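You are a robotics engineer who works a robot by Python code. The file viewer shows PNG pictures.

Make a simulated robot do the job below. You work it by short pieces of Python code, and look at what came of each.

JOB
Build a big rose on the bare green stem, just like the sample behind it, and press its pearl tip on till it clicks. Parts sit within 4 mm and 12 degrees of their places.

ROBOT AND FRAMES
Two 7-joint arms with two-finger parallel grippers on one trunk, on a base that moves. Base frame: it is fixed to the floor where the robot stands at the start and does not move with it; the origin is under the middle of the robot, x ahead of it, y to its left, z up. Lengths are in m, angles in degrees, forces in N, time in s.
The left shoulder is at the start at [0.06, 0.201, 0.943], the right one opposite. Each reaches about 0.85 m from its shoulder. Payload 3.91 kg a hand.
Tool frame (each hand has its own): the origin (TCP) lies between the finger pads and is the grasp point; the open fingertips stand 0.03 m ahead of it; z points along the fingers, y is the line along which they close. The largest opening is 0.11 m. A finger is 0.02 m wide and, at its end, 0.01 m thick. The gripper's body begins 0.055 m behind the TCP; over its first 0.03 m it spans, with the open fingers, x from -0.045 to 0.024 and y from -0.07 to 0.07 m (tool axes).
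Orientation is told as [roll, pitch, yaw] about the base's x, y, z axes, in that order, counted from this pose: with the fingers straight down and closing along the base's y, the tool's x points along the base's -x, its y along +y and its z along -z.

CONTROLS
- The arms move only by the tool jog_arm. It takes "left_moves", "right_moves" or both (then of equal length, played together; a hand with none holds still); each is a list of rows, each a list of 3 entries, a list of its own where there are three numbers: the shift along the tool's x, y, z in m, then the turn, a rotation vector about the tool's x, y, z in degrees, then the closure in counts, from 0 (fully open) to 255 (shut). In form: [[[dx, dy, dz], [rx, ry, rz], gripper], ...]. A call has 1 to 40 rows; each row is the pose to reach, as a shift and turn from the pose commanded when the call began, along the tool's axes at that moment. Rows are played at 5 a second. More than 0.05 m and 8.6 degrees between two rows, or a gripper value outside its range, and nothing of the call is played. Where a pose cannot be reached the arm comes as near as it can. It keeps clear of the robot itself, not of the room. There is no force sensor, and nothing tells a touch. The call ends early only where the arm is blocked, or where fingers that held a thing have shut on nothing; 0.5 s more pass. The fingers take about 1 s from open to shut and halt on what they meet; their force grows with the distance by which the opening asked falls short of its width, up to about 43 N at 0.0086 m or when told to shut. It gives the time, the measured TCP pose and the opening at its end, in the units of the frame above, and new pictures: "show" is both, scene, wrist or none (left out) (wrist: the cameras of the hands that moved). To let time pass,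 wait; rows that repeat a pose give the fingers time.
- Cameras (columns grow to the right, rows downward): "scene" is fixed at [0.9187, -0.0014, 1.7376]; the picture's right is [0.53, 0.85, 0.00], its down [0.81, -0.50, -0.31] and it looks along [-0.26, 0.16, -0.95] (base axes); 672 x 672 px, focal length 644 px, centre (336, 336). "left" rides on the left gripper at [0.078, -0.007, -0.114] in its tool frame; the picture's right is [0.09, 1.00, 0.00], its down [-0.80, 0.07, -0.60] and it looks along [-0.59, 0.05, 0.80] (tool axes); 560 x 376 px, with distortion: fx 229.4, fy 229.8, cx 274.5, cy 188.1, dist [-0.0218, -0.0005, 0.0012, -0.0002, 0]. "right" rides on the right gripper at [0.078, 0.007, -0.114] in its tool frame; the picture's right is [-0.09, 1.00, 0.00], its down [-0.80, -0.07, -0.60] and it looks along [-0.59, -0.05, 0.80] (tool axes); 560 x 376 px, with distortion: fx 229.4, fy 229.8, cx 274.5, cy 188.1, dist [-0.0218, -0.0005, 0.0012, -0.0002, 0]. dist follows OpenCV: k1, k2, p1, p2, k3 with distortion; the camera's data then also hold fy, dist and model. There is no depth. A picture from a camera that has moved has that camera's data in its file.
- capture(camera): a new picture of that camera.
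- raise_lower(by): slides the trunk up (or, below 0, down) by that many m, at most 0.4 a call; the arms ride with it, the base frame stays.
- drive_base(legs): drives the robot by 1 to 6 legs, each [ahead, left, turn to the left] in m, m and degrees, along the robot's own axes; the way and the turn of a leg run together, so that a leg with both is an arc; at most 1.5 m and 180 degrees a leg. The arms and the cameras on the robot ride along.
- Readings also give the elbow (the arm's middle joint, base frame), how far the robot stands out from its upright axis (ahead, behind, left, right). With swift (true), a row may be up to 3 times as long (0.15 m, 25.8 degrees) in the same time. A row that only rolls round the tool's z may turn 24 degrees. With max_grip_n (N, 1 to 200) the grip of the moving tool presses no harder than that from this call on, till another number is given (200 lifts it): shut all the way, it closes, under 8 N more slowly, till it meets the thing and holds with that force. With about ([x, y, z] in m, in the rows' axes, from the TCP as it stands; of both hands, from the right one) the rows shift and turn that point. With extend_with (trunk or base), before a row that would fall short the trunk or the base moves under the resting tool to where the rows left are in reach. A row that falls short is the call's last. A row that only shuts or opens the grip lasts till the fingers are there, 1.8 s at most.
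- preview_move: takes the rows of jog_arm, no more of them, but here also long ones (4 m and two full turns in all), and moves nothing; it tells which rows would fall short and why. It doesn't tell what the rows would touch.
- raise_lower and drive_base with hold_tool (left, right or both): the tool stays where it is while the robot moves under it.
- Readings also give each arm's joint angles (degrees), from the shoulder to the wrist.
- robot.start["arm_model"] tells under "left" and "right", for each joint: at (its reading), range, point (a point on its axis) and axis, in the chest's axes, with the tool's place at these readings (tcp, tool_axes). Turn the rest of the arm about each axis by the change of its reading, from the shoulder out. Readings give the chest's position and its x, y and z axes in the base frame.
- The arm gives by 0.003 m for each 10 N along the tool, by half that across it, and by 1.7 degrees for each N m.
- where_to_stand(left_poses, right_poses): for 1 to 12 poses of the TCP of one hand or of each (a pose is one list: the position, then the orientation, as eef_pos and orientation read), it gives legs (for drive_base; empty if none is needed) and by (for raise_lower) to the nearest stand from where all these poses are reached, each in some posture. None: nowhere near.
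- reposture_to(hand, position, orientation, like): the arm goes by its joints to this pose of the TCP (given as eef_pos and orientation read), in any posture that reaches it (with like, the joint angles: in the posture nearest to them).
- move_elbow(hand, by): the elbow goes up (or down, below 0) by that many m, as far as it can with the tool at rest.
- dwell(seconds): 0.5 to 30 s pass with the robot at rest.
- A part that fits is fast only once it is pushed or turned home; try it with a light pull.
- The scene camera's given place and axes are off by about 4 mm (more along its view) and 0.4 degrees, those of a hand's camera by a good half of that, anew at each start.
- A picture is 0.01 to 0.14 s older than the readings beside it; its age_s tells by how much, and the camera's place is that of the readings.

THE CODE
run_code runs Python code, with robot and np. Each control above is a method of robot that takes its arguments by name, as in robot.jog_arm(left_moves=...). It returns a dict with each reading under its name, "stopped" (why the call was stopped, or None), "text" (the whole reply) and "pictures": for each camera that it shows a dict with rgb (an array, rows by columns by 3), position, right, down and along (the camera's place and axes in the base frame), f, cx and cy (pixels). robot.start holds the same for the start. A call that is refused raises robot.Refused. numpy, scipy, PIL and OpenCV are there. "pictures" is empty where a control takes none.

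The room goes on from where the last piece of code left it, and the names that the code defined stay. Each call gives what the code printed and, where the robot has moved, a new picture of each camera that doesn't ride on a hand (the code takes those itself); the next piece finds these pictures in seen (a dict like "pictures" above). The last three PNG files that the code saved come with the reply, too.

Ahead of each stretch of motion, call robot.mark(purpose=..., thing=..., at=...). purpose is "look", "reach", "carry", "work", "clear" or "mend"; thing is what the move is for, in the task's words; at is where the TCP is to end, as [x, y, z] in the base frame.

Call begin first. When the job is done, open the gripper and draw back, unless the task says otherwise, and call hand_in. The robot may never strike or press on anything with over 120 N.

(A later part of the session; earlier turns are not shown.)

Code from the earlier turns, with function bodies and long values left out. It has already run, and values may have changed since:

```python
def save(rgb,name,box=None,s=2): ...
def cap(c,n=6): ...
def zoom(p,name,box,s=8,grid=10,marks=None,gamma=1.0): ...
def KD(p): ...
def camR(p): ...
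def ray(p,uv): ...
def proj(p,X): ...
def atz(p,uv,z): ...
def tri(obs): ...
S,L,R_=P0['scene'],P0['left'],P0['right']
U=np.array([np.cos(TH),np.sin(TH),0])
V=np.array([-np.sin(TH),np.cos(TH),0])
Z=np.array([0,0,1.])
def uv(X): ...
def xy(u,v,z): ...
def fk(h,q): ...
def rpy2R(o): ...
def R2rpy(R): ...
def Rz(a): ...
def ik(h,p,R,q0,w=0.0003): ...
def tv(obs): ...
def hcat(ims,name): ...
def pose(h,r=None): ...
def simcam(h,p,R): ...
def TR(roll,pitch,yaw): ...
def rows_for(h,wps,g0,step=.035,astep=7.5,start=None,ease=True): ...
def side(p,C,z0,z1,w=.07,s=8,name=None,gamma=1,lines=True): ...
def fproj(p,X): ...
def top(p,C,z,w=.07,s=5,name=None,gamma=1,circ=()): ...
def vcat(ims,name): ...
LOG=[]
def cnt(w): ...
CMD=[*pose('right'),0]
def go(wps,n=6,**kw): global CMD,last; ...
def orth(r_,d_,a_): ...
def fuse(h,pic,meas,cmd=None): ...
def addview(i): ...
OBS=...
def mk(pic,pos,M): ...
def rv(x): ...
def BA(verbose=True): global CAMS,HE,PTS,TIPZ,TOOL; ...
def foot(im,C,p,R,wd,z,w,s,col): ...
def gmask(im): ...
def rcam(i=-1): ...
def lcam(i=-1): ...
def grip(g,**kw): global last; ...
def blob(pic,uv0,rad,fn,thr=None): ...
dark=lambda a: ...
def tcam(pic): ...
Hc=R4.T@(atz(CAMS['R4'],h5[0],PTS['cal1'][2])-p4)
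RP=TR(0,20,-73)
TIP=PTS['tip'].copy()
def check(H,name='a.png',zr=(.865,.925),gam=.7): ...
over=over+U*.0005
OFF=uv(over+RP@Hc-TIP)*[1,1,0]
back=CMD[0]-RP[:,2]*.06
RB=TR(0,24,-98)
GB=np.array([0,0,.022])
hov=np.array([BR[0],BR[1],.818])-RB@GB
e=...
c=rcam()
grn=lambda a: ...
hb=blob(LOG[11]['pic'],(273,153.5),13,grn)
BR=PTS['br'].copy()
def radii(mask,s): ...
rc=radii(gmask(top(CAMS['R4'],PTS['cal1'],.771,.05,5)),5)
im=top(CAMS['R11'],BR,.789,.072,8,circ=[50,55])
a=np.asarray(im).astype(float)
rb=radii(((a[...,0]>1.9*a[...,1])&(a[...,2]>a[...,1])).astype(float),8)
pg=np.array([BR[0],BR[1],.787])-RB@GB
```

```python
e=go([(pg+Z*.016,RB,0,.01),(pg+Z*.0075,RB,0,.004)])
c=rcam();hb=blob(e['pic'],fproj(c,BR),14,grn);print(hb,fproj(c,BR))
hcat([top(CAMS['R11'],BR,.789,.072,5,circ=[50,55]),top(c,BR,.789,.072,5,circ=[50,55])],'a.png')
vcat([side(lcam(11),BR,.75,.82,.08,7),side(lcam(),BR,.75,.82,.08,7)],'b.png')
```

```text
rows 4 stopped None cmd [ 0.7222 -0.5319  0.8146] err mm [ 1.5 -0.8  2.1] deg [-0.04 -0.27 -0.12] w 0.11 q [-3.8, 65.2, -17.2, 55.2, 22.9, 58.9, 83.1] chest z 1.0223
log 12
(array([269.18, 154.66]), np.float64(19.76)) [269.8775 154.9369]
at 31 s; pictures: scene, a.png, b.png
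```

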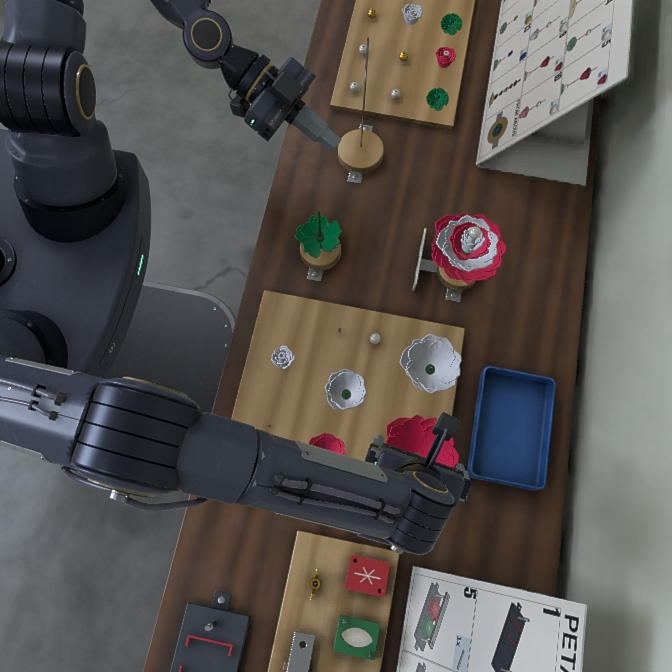

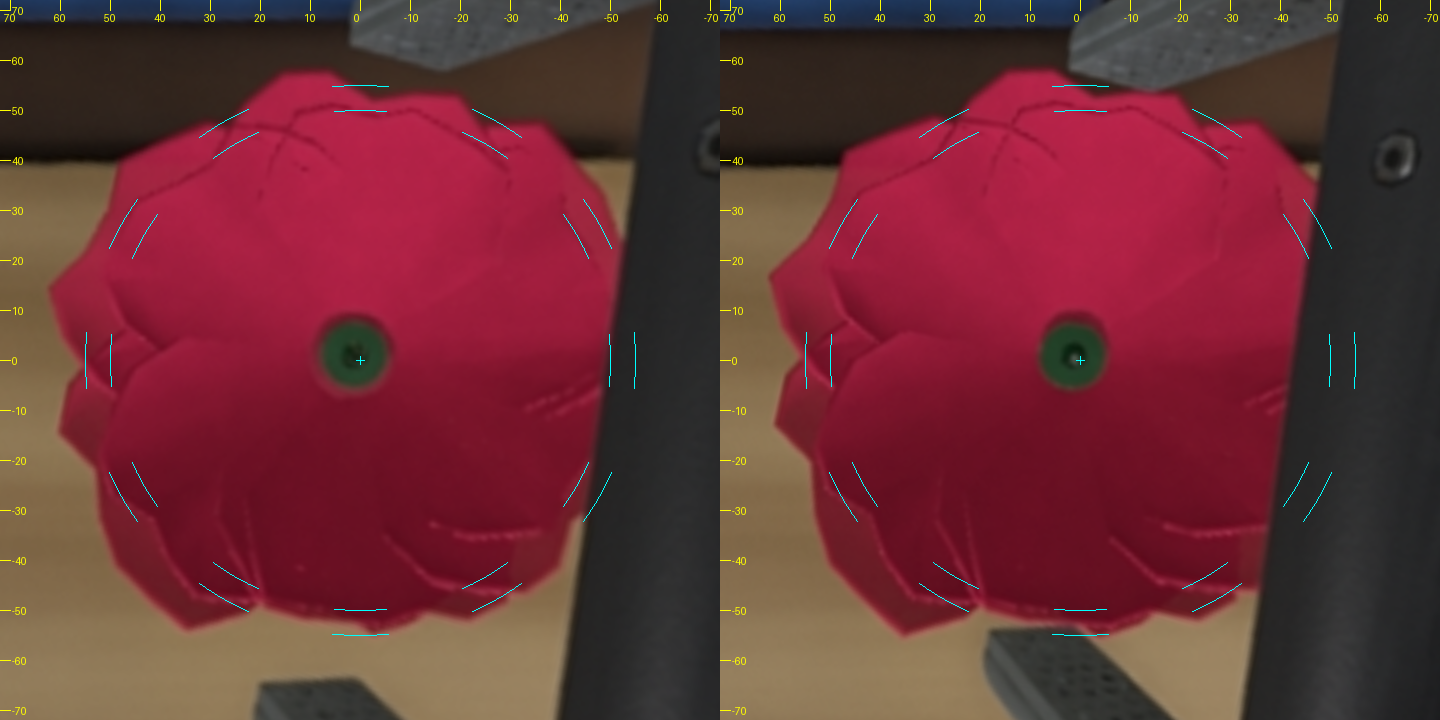

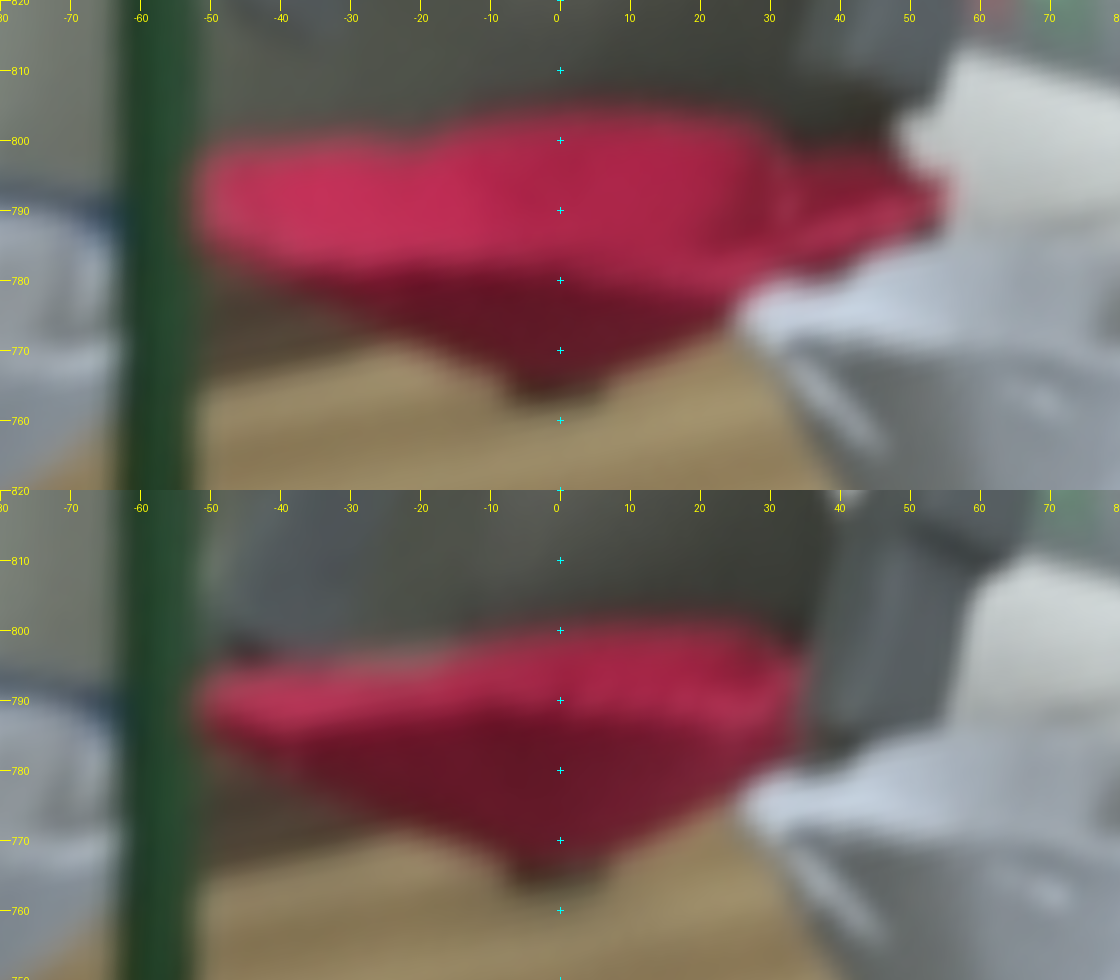

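```python
t_=CMD[0]+RB[:,1]*.0035
robot.mark(purpose='mend',thing='big red petal cup',at=t_.tolist())
e=go([(t_,RB,0,.002)])
c=rcam();hb=blob(e['pic'],fproj(c,BR),14,grn);print(hb,fproj(c,BR))
hcat([top(rcam(12),BR,.789,.072,5,circ=[50,55]),top(c,BR,.789,.072,5,circ=[50,55])],'a.png')
vcat([side(lcam(i),BR,.755,.815,.08,7) for i in (11,12,13)],'b.png')
```

```text
rows 2 stopped None cmd [ 0.7257 -0.5324  0.8146] err mm [-1.1 -1.3  0.7] deg [ 0.1  -0.01  0.  ] w 0.11 q [-3.6, 65.8, -17.2, 54.1, 22.8, 59.8, 83.3] chest z 1.0223
log 13
(array([268.14, 155.08]), np.float64(19.88)) [267.0744 155.3245]
at 32 s; pictures: scene, a.png, b.png
```

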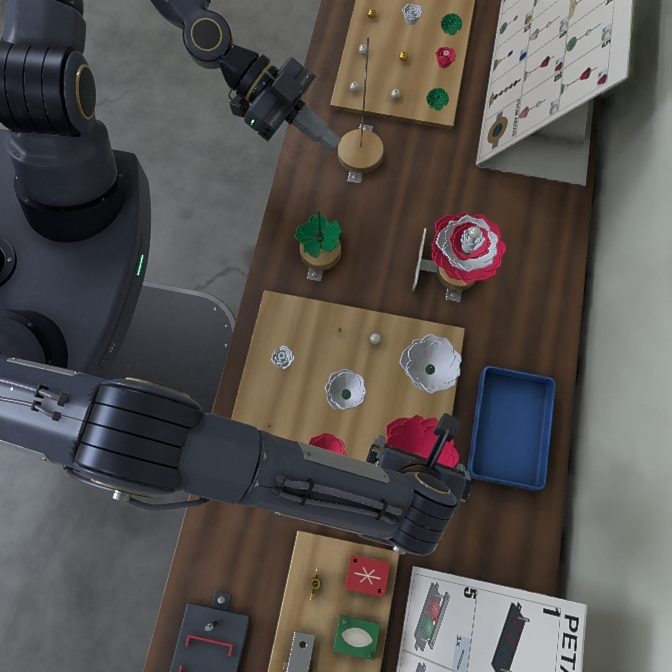

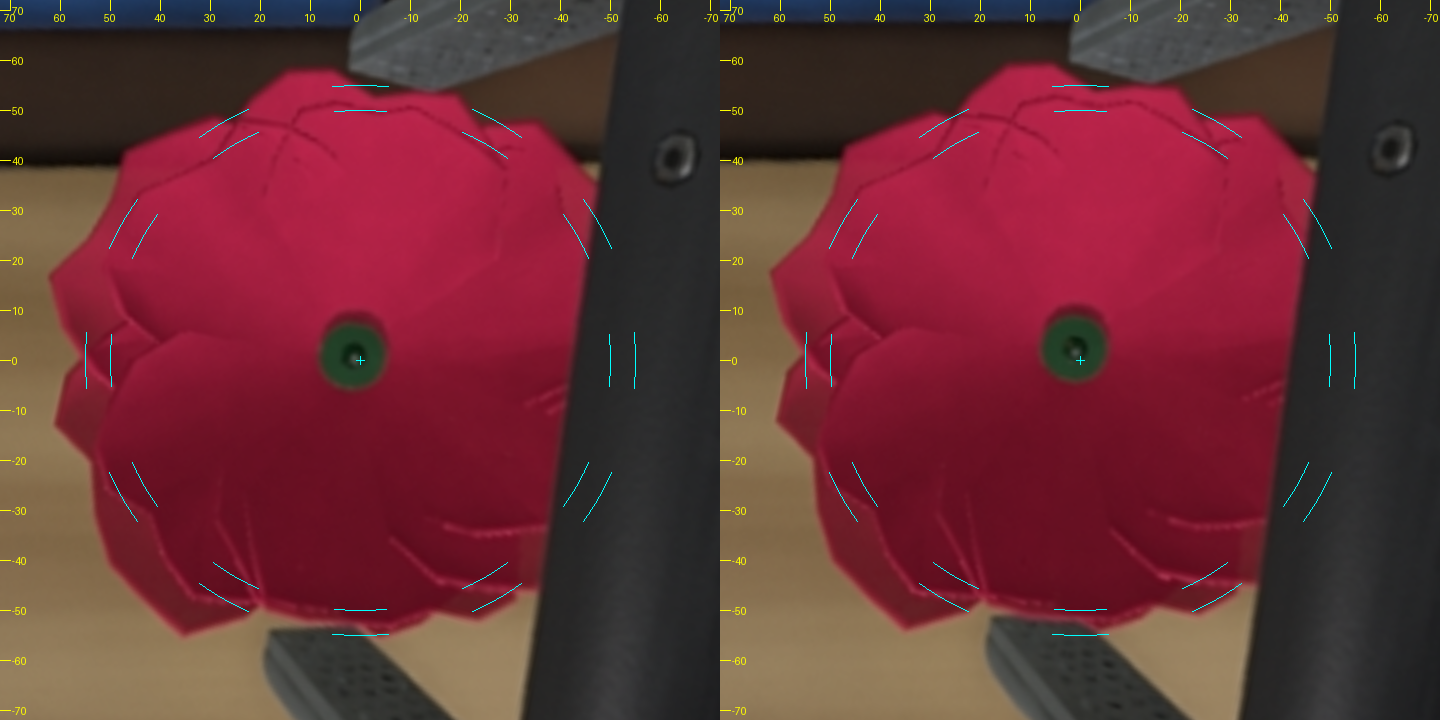

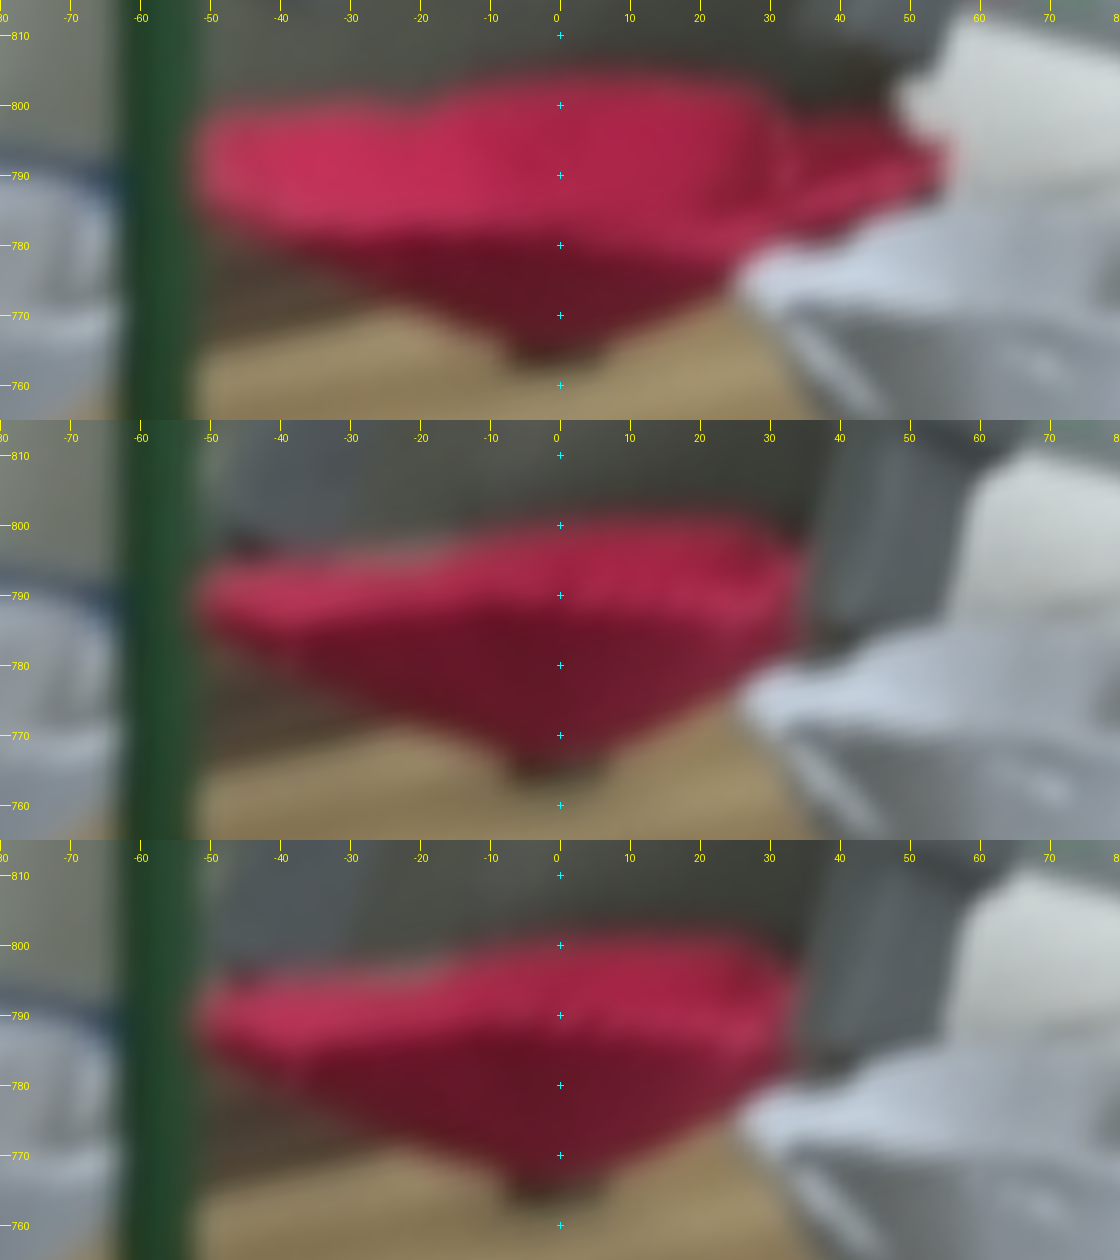

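```python
fx=RB[:,0]*[1,1,0];fx/=np.linalg.norm(fx);print(uv(fx))
E=np.array([.01,0,.021])
def brpose(d): return np.array([BR[0],BR[1],.790])-fx*d-RB@E
pg2=brpose(.018);print(uv(pg2),uv(CMD[0]))
robot.mark(purpose='mend',thing='big red petal cup',at=pg2.tolist())
p1=pg+Z*.015-fx*.003
e=go([(p1,RB,0,.005),(pg2+Z*.014-fx*.006,RB,0,.012),(pg2,RB,0,.006)])
c=rcam();hb=blob(e['pic'],fproj(c,BR),14,grn);print(hb,fproj(c,BR))
hcat([top(CAMS['R11'],BR,.789,.072,5,circ=[50,55]),top(c,BR,.789,.072,5,circ=[50,55])],'a.png')
vcat([side(lcam(i),BR,.755,.815,.08,7) for i in (11,14)],'b.png')
```

```text
[0.1392 0.9903 0.    ]
[ 0.7185 -0.5584  0.8051] [ 0.7257 -0.5324  0.8146]
rows 7 stopped None cmd [ 0.7185 -0.5584  0.8051] err mm [-1.4 -0.4  0.6] deg [ 0.1  -0.01  0.  ] w 0.11 q [-1.0, 65.0, -17.0, 56.0, 22.8, 59.0, 80.1] chest z 1.0223
log 14
(array([268.43, 118.6 ]), np.float64(21.97)) [268.5086 118.3206]
at 34 s; pictures: scene, a.png, b.png
```

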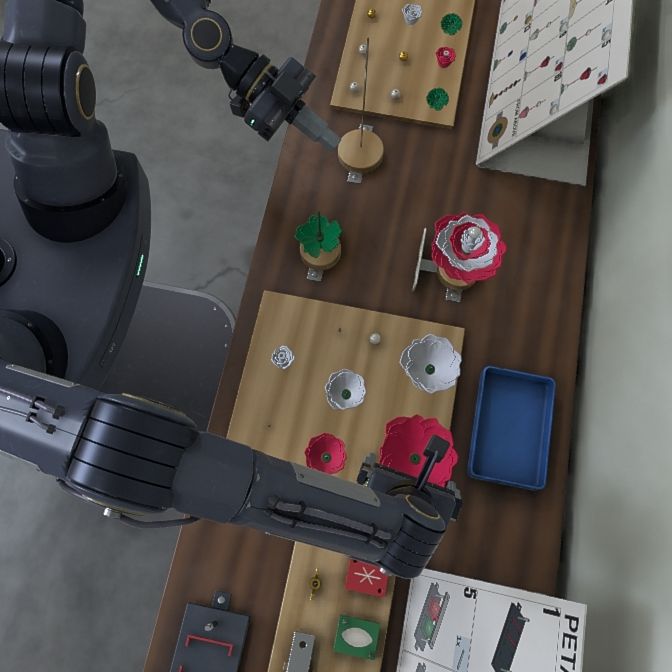

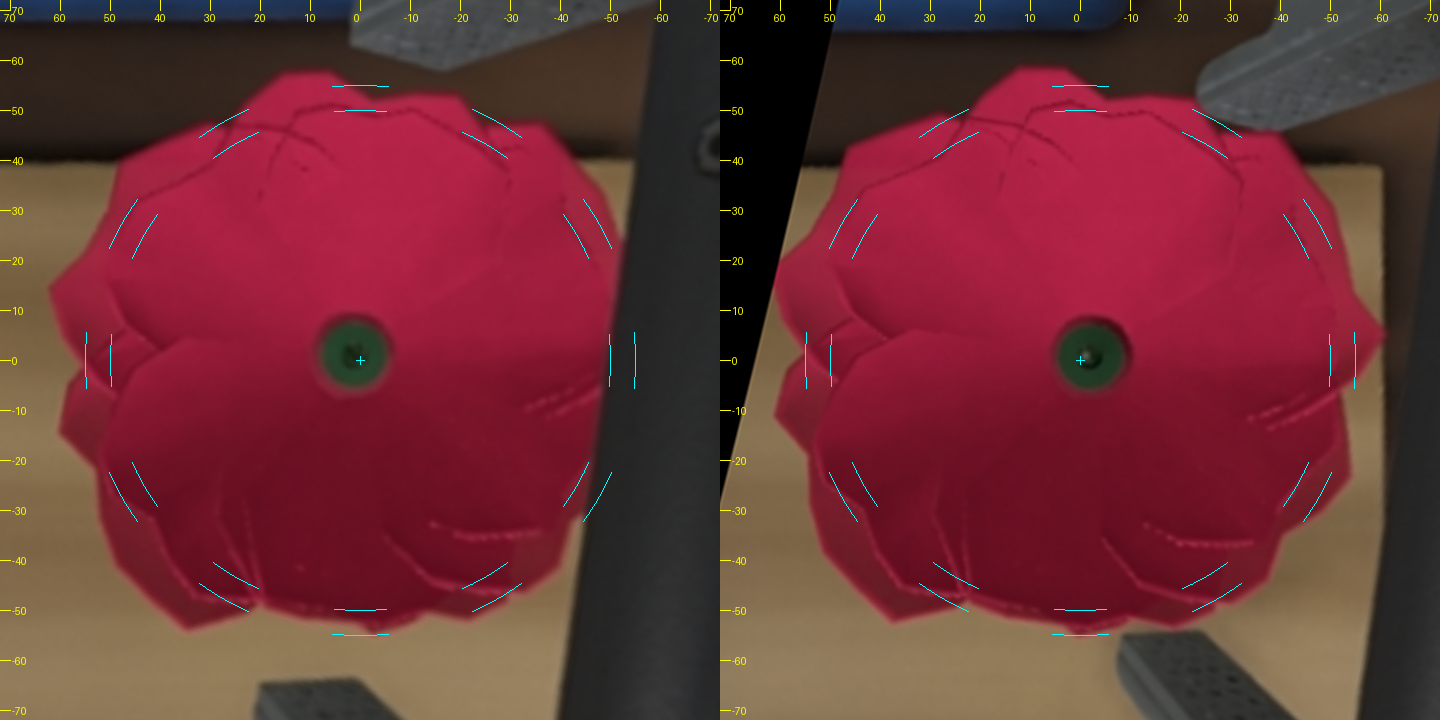

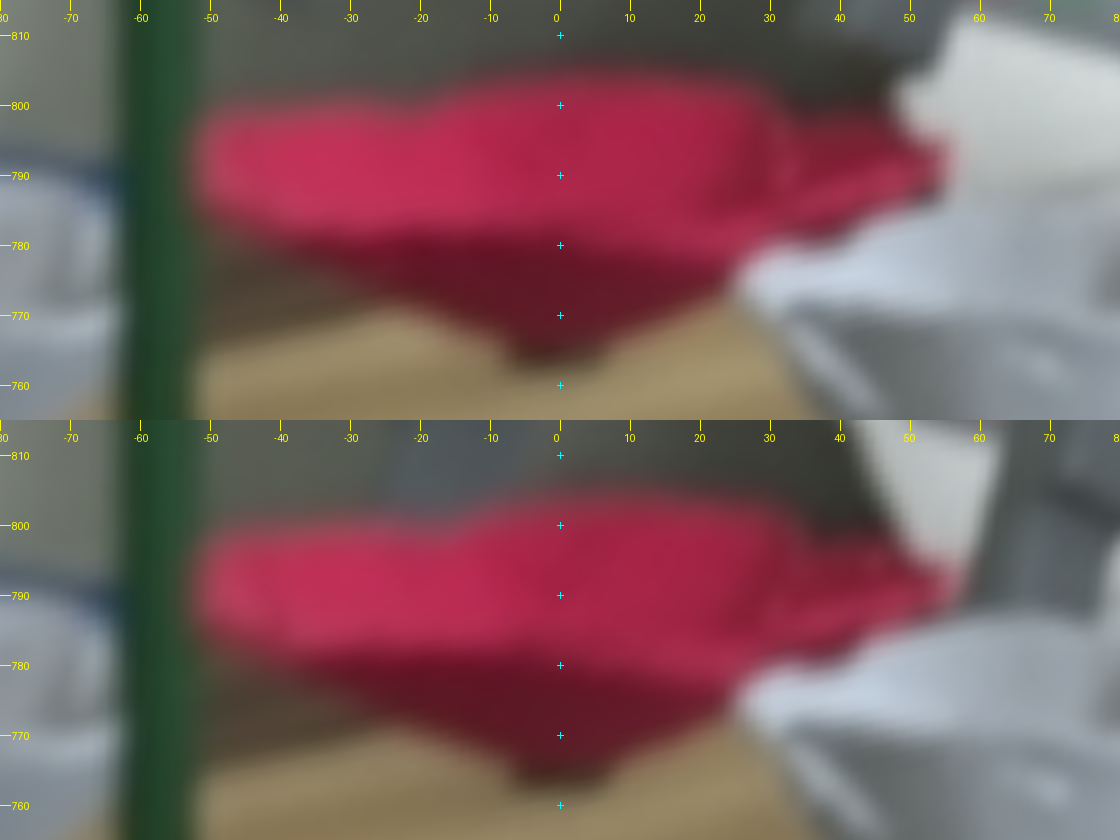

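```python
addview(14);OBS['br']['R14']=tuple(hb[0])
pg2=brpose(.015)
robot.mark(purpose='reach',thing='big red petal cup',at=pg2.tolist())
e=go([(pg2,RB,0,.003)],n=3)
grip(255,max_grip_n=15)
c=rcam()
for i in (15,16): print(blob(LOG[i]['pic'],fproj(c,BR),15,grn),fproj(rcam(i),BR))
hcat([top(rcam(-2),BR,.789,.072,5,circ=[50,55]),top(c,BR,.789,.072,5,circ=[50,55])],'a.png')
vcat([side(lcam(i),BR,.755,.815,.08,7) for i in (11,15,16)],'b.png')
```

```text
rows 1 stopped None cmd [ 0.7189 -0.5554  0.8051] err mm [-0.6 -0.7  0.2] deg [ 0.1  -0.01  0.  ] w 0.11 q [-1.2, 65.1, -17.0, 55.9, 22.8, 58.9, 80.4] chest z 1.0223
log 15
w 0.1033 stopped None err [-0.4 -0.5  0.6]
log 16
(array([268.47, 122.46]), np.float64(22.12)) [268.5265 122.1512]
(array([267.93, 122.32]), np.float64(22.23)) [268.2114 122.6964]
at 35 s; pictures: scene, a.png, b.png
```

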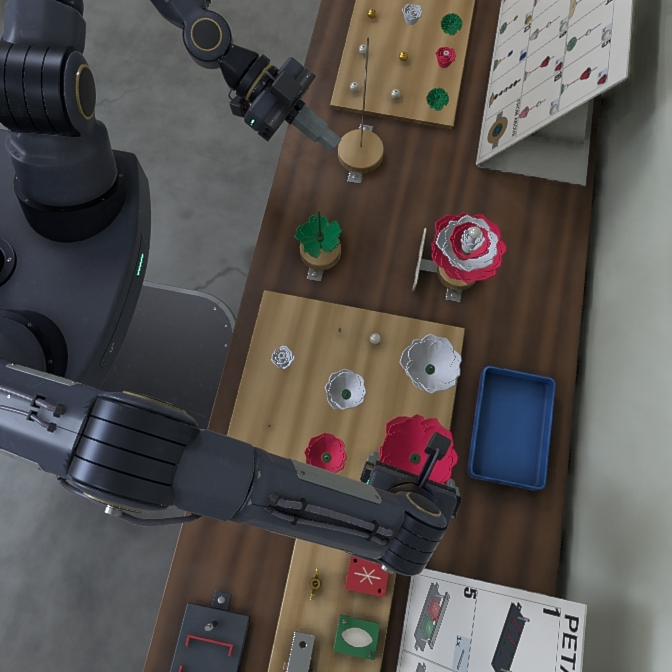

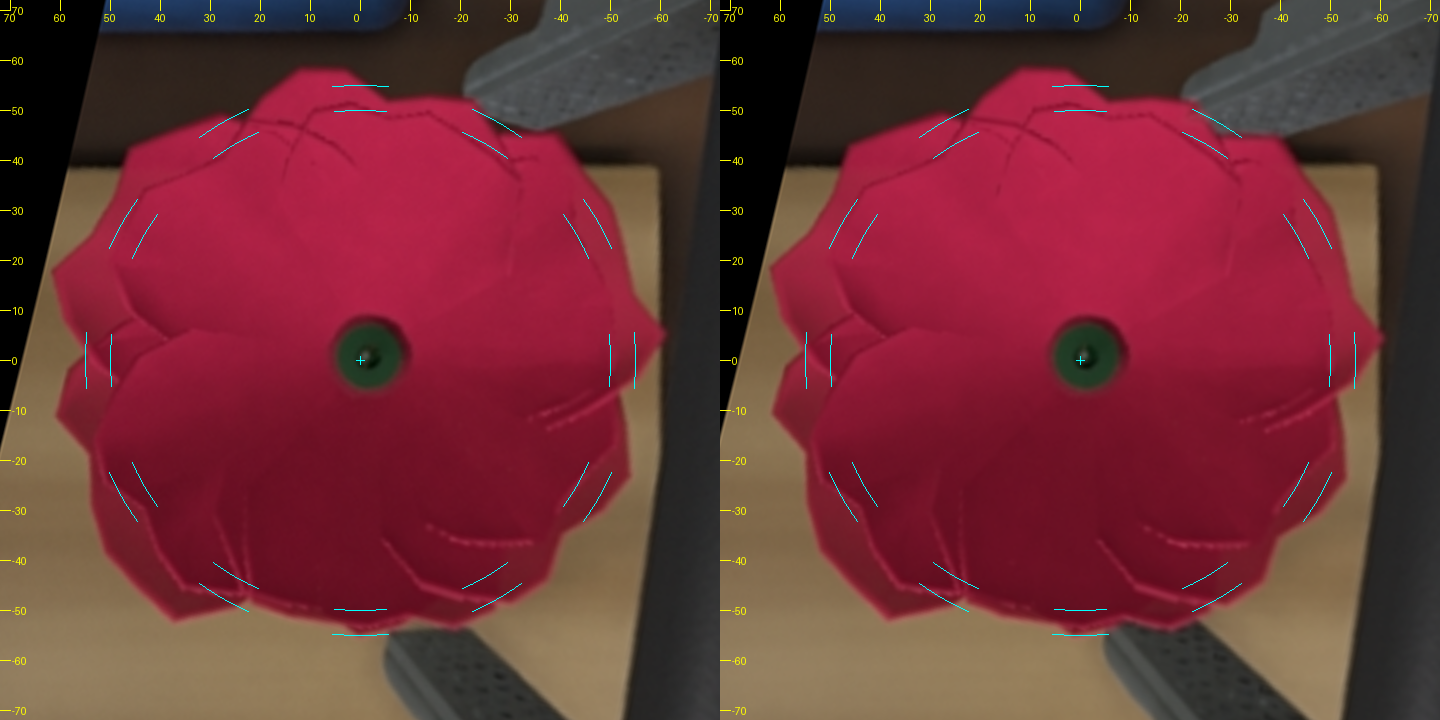

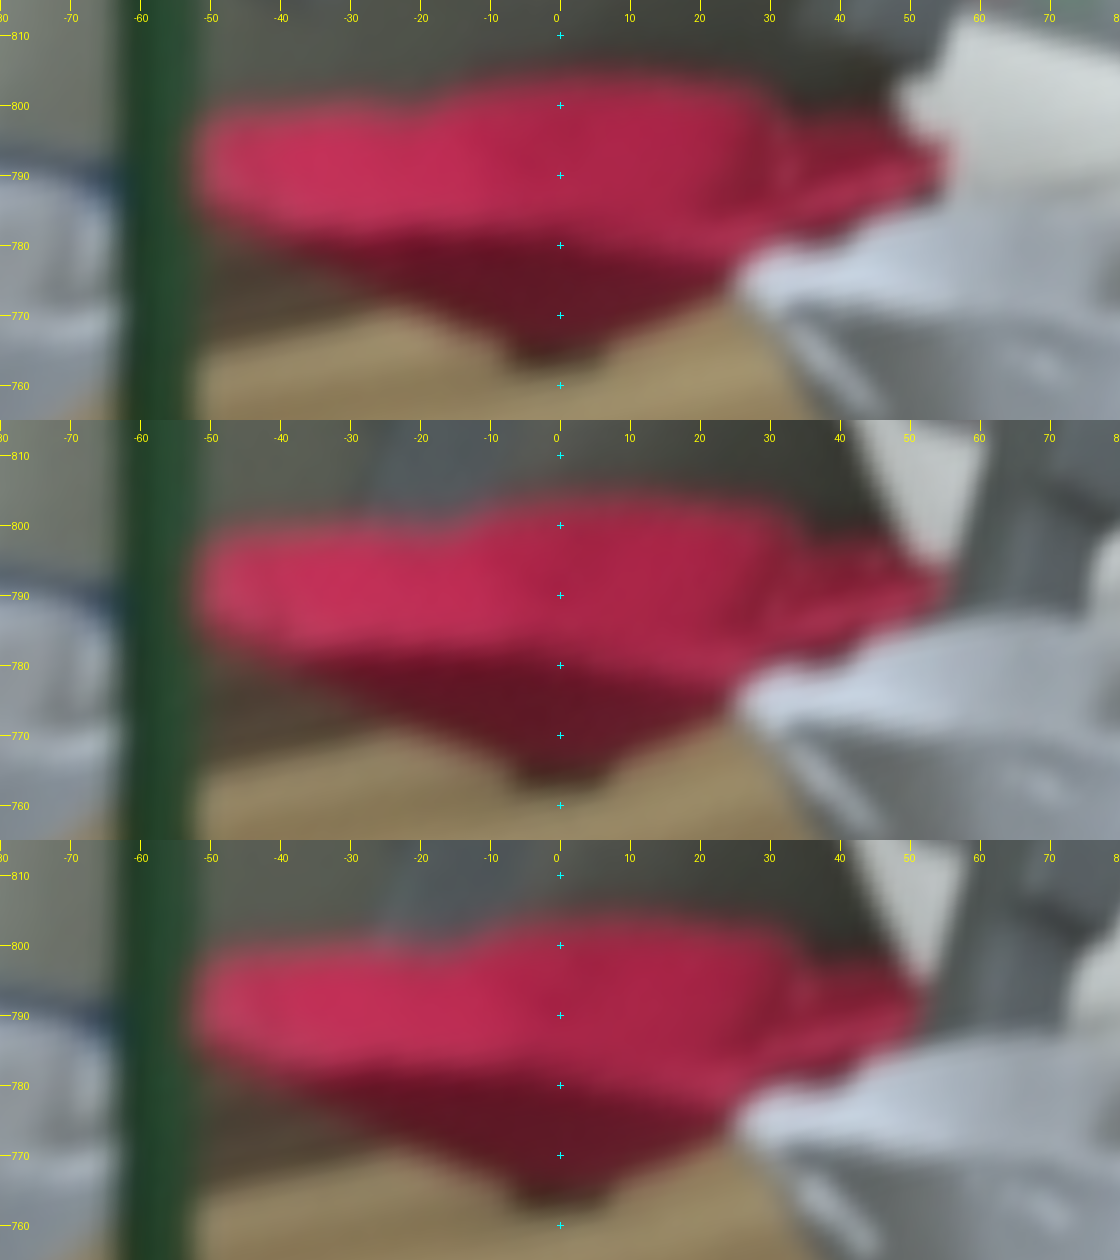

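```python
addview(15);OBS['br']['R15']=(268.47,122.46);BA(False);BR=PTS['br'].copy();TIP=PTS['tip'].copy();print(uv(BR),uv(TIP))
p4,R4=TOOL['R15'];Hb=R4.T@(atz(CAMS['R15'],(267.93,122.32),.769)-p4);print(Hb)
RP=TR(0,24,-95)
over=np.array([TIP[0],TIP[1],.902])-RP@Hb
robot.mark(purpose='carry',thing='big red petal cup',at=(over-Z*.086).tolist())
e=go([(pg2+Z*.010,RB,255,.005)])
print(blob(e['pic'],(268,122),15,grn))
hcat([zoom(LOG[i]['pic'],None,(170,20,380,215),3.6) for i in(16,17)],'a.png')
vcat([side(lcam(i),BR,.755,.825,.08,7) for i in (16,17)],'b.png')
```

```text
[ 0.7234 -0.5232  0.7677] [ 0.512  -0.2147  0.8866]
[0.0157 0.0002 0.0468]
rows 3 stopped None cmd [ 0.7189 -0.5554  0.8151] err mm [-0.3  0.9  1.1] deg [-0.28  0.13 -0.06] w 0.1033 q [-1.8, 64.1, -17.3, 55.9, 22.5, 59.9, 81.3] chest z 1.0223
log 17
(array([267.34, 122.28]), np.float64(21.18))
at 36 s; pictures: scene, a.png, b.png
```

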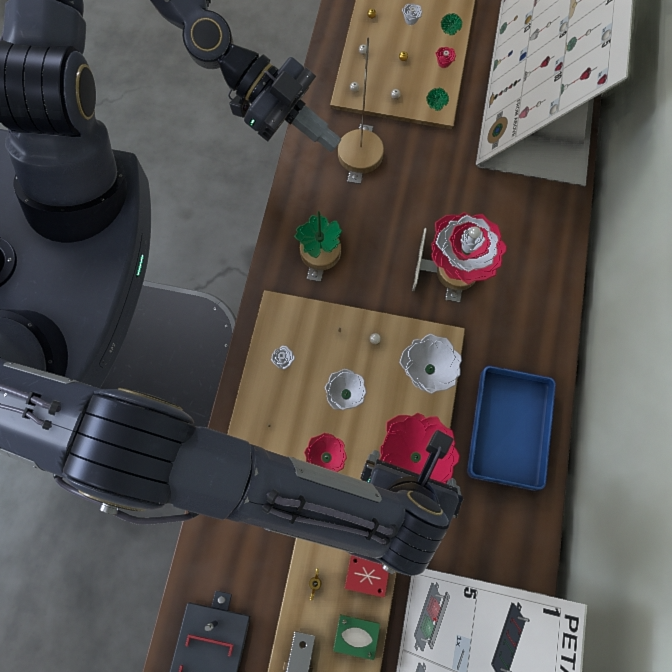

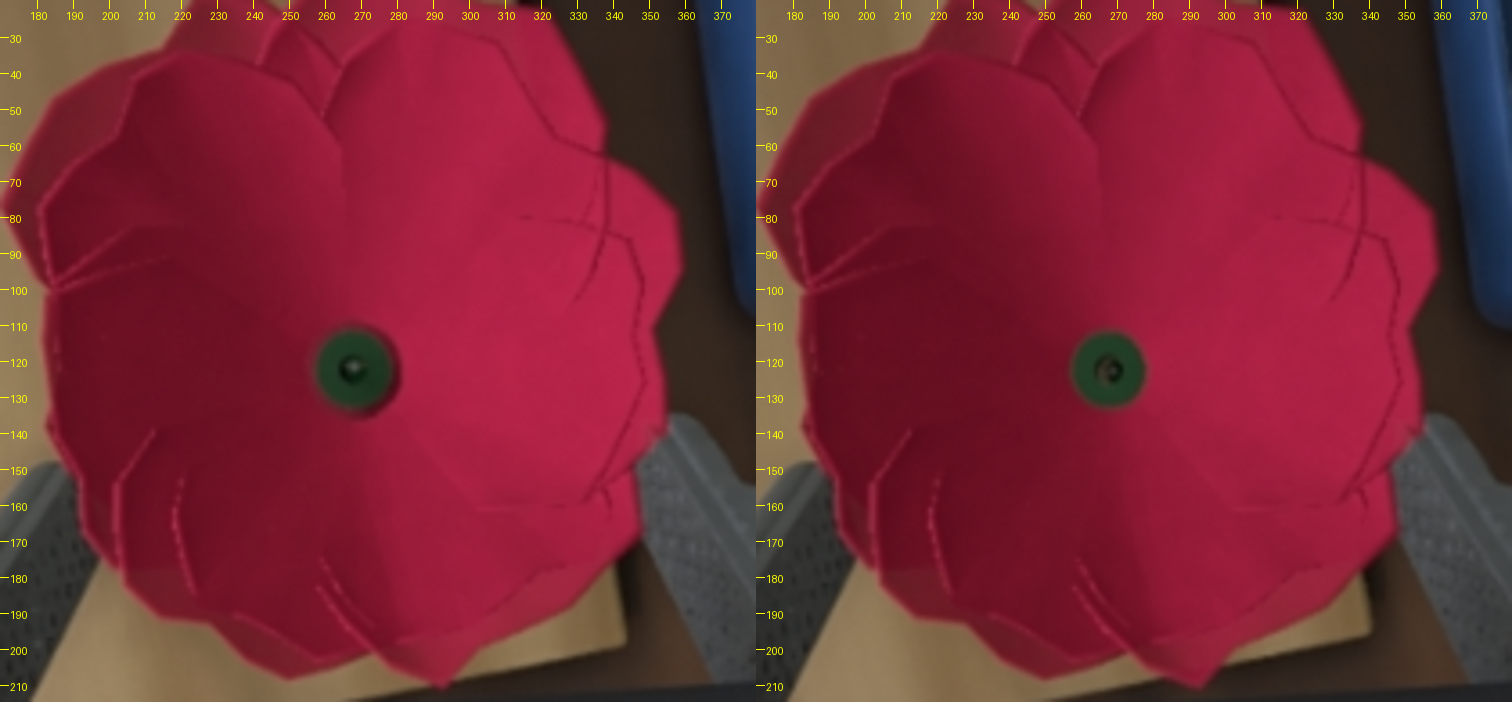

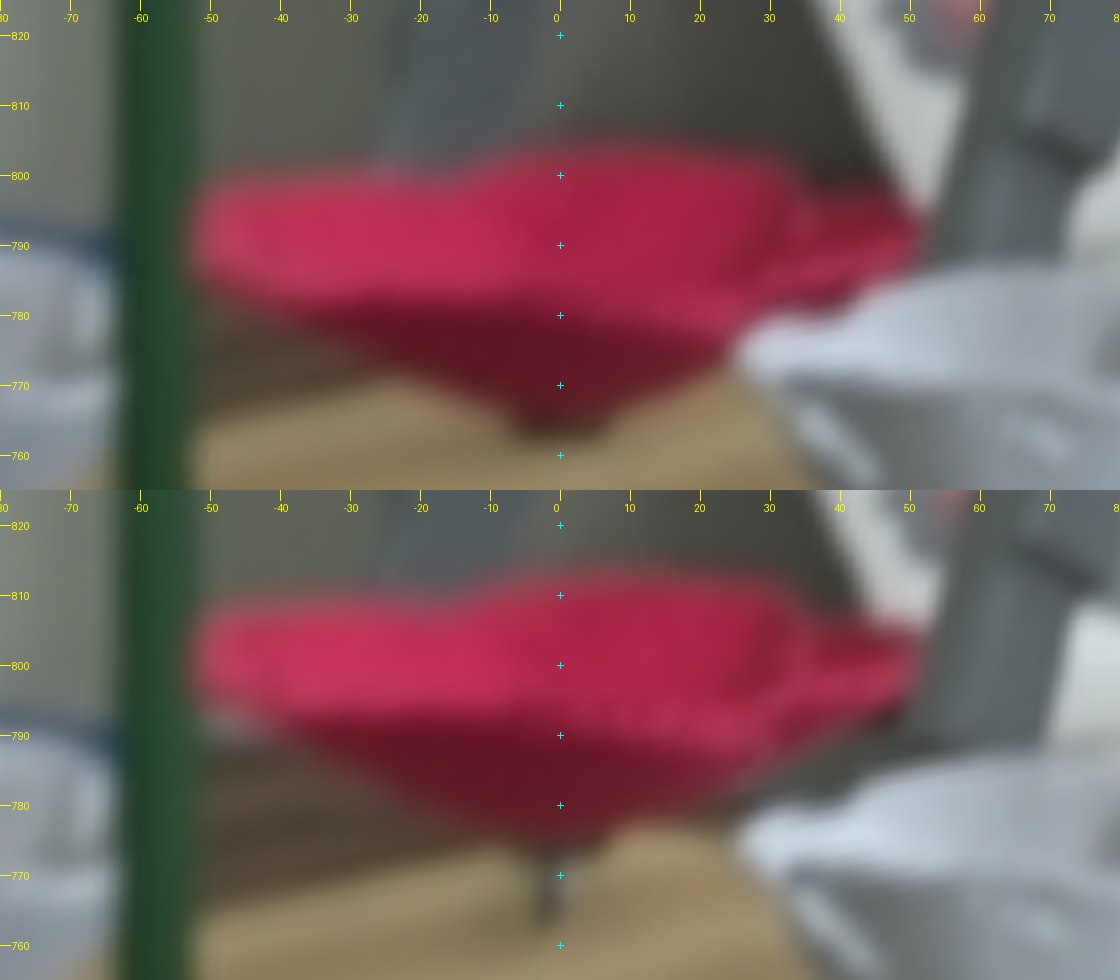

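```python
Hb=R4.T@(atz(CAMS['R15'],(267.34,122.28),.769)-p4)
over=np.array([TIP[0],TIP[1],.901])-RP@Hb+xy(.0005,.0004,0)
e=go([(pg2+Z*.035,RB,255,.012),(pg2+xy(-.06,.07,.11),RB,255,.028),(over+xy(.02,-.035,.010),RP,255,.035),(over,RP,255,.014)])
print(blob(e['pic'],(268,122),15,grn))
check(Hb)
```

```text
rows 17 stopped None cmd [ 0.5098 -0.2476  0.9374] err mm [0.1 0.3 2.2] deg [0.11 0.08 0.04] w 0.1033 q [-47.6, 46.9, -16.8, 90.3, 21.6, 41.8, 115.6] chest z 1.0231
log 18
(array([267.36, 122.28]), np.float64(21.16))
hub-tip mm [ 0.4  0.3 15.5]
at 40 s; pictures: scene, a.png
```

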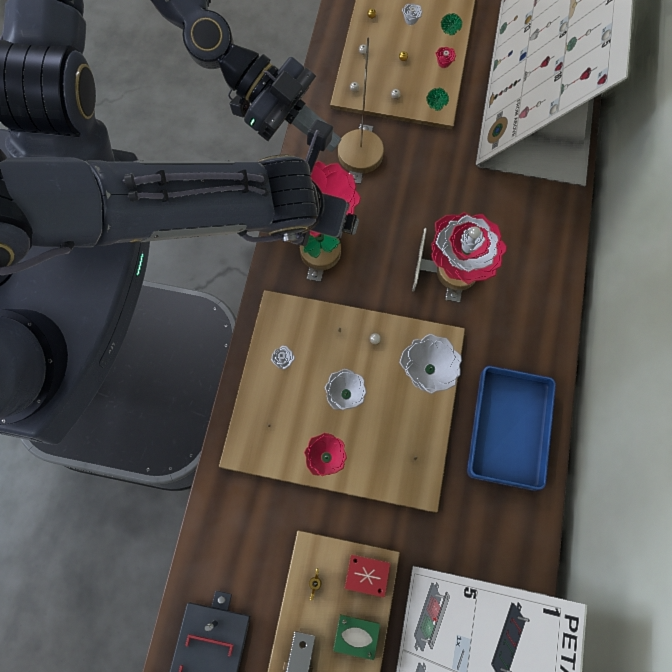

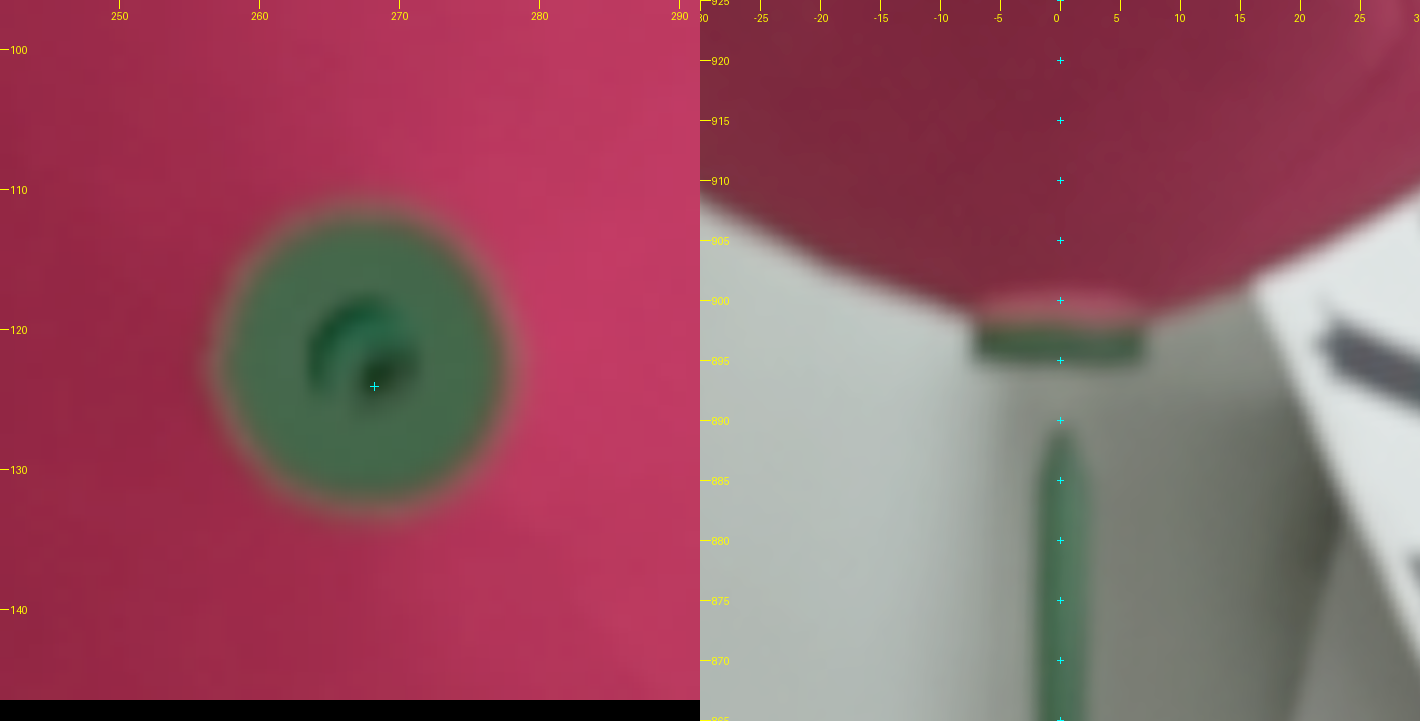

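```python
over=over-V*.0002
e=go([(over-Z*.016,RP,255,.005),(over-Z*.0855,RP,255,.011)])
print(blob(e['pic'],(268,122),15,grn))
hcat([zoom(e['pic'],None,(170,20,380,215),3),side(lcam(),TIP,.785,.9,.075,6)],'a.png')
```

```text
rows 10 stopped None cmd [ 0.5098 -0.2478  0.8519] err mm [-1.2 -0.4  1.2] deg [0.21 0.07 0.04] w 0.1034 q [-41.8, 55.5, -12.3, 93.3, 25.0, 30.0, 108.7] chest z 1.0232
log 19
(array([265.79, 120.53]), np.float64(22.76))
at 42 s; pictures: scene, a.png
```

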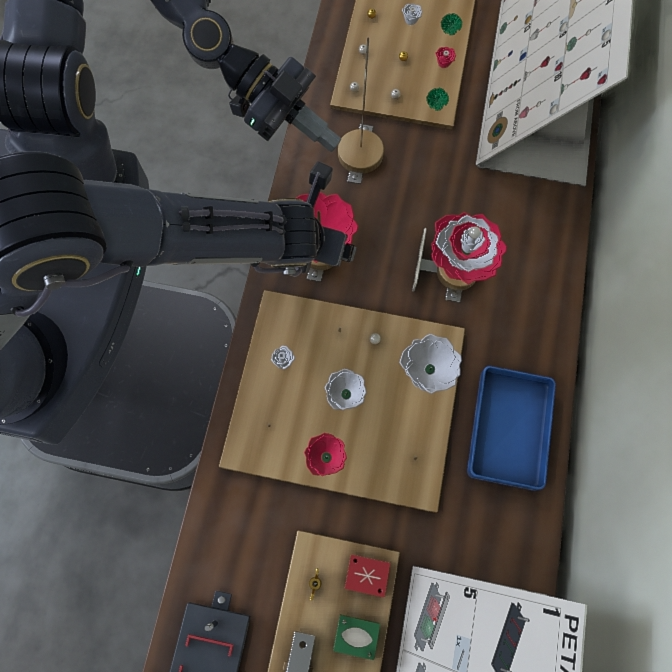

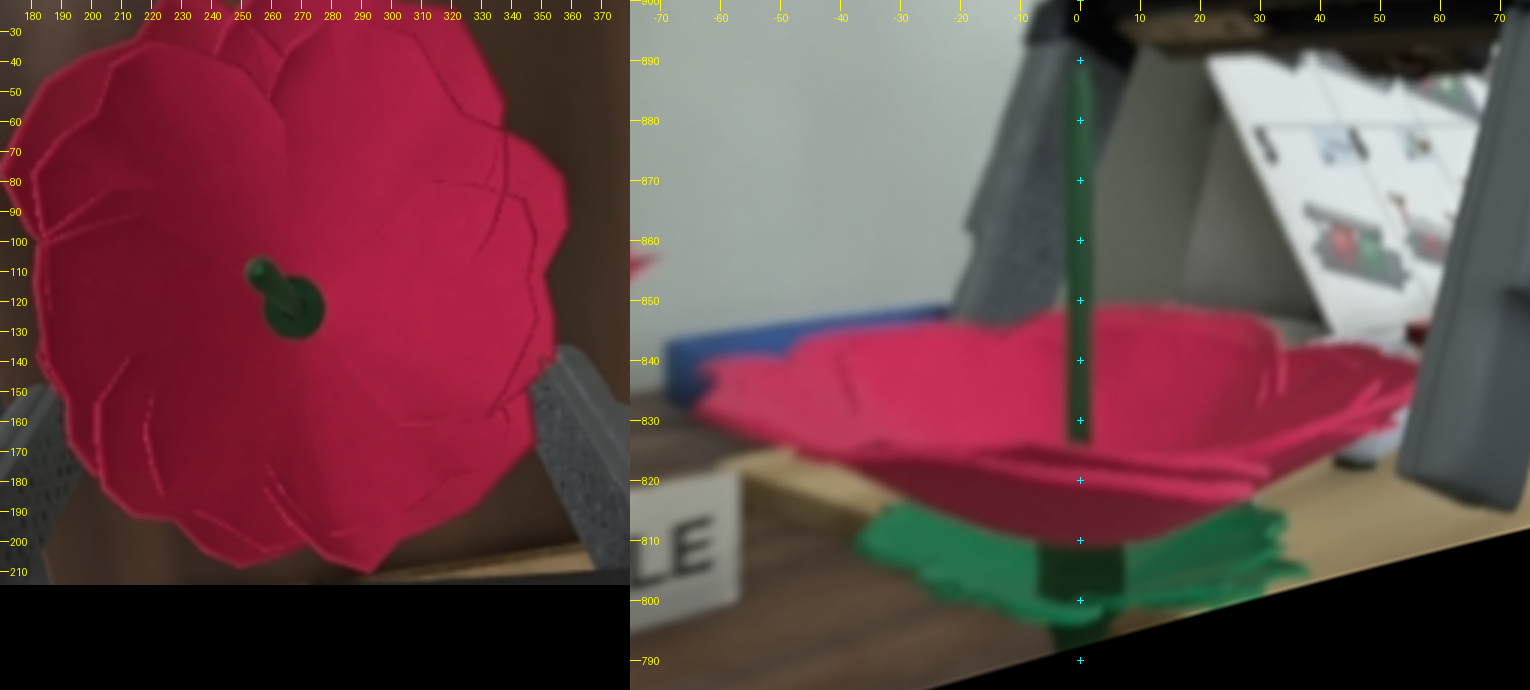

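```python
robot.mark(purpose='clear',thing='big red petal cup',at=(CMD[0]+xy(0,-.03,.025)).tolist())
grip(0)
LW=PTS['lw'].copy();RW=TR(0,25,-98);GW=np.array([0,0,.0245])
hov=np.array([LW[0],LW[1],.822])-RW@GW
robot.mark(purpose='reach',thing='large white petal cup',at=(hov-Z*.026).tolist())
e=go([(CMD[0]+xy(-.002,-.025,.022),RP,0,.018),(xy(.61,-.35,.895),RW,0,.04),(hov+xy(-.015,.005,.015),RW,0,.04),(hov,RW,cnt(.104),.018)])
c=rcam();hb=blob(e['pic'],fproj(c,LW),13,lambda a:-a[...,2]);print(hb,fproj(c,LW))
top(c,LW,.796,.06,7,'a.png',circ=[42])
side(lcam(),TIP,.785,.9,.075,6,'b.png')
```

```text
w 0.1099 stopped None err [-1.2 -0.4  0.1]
log 20
rows 11 stopped None cmd [ 0.7211 -0.3934  0.8442] err mm [-0.1 -0.9 -0.1] deg [0.04 0.27 0.03] w 0.1038 q [-16.3, 68.4, -15.7, 52.3, 22.2, 57.6, 97.2] chest z 1.0229
log 21
(array([274.18, 152.39]), np.float64(17.33)) [273.7072 152.5057]
at 46 s; pictures: scene, a.png, b.png
```

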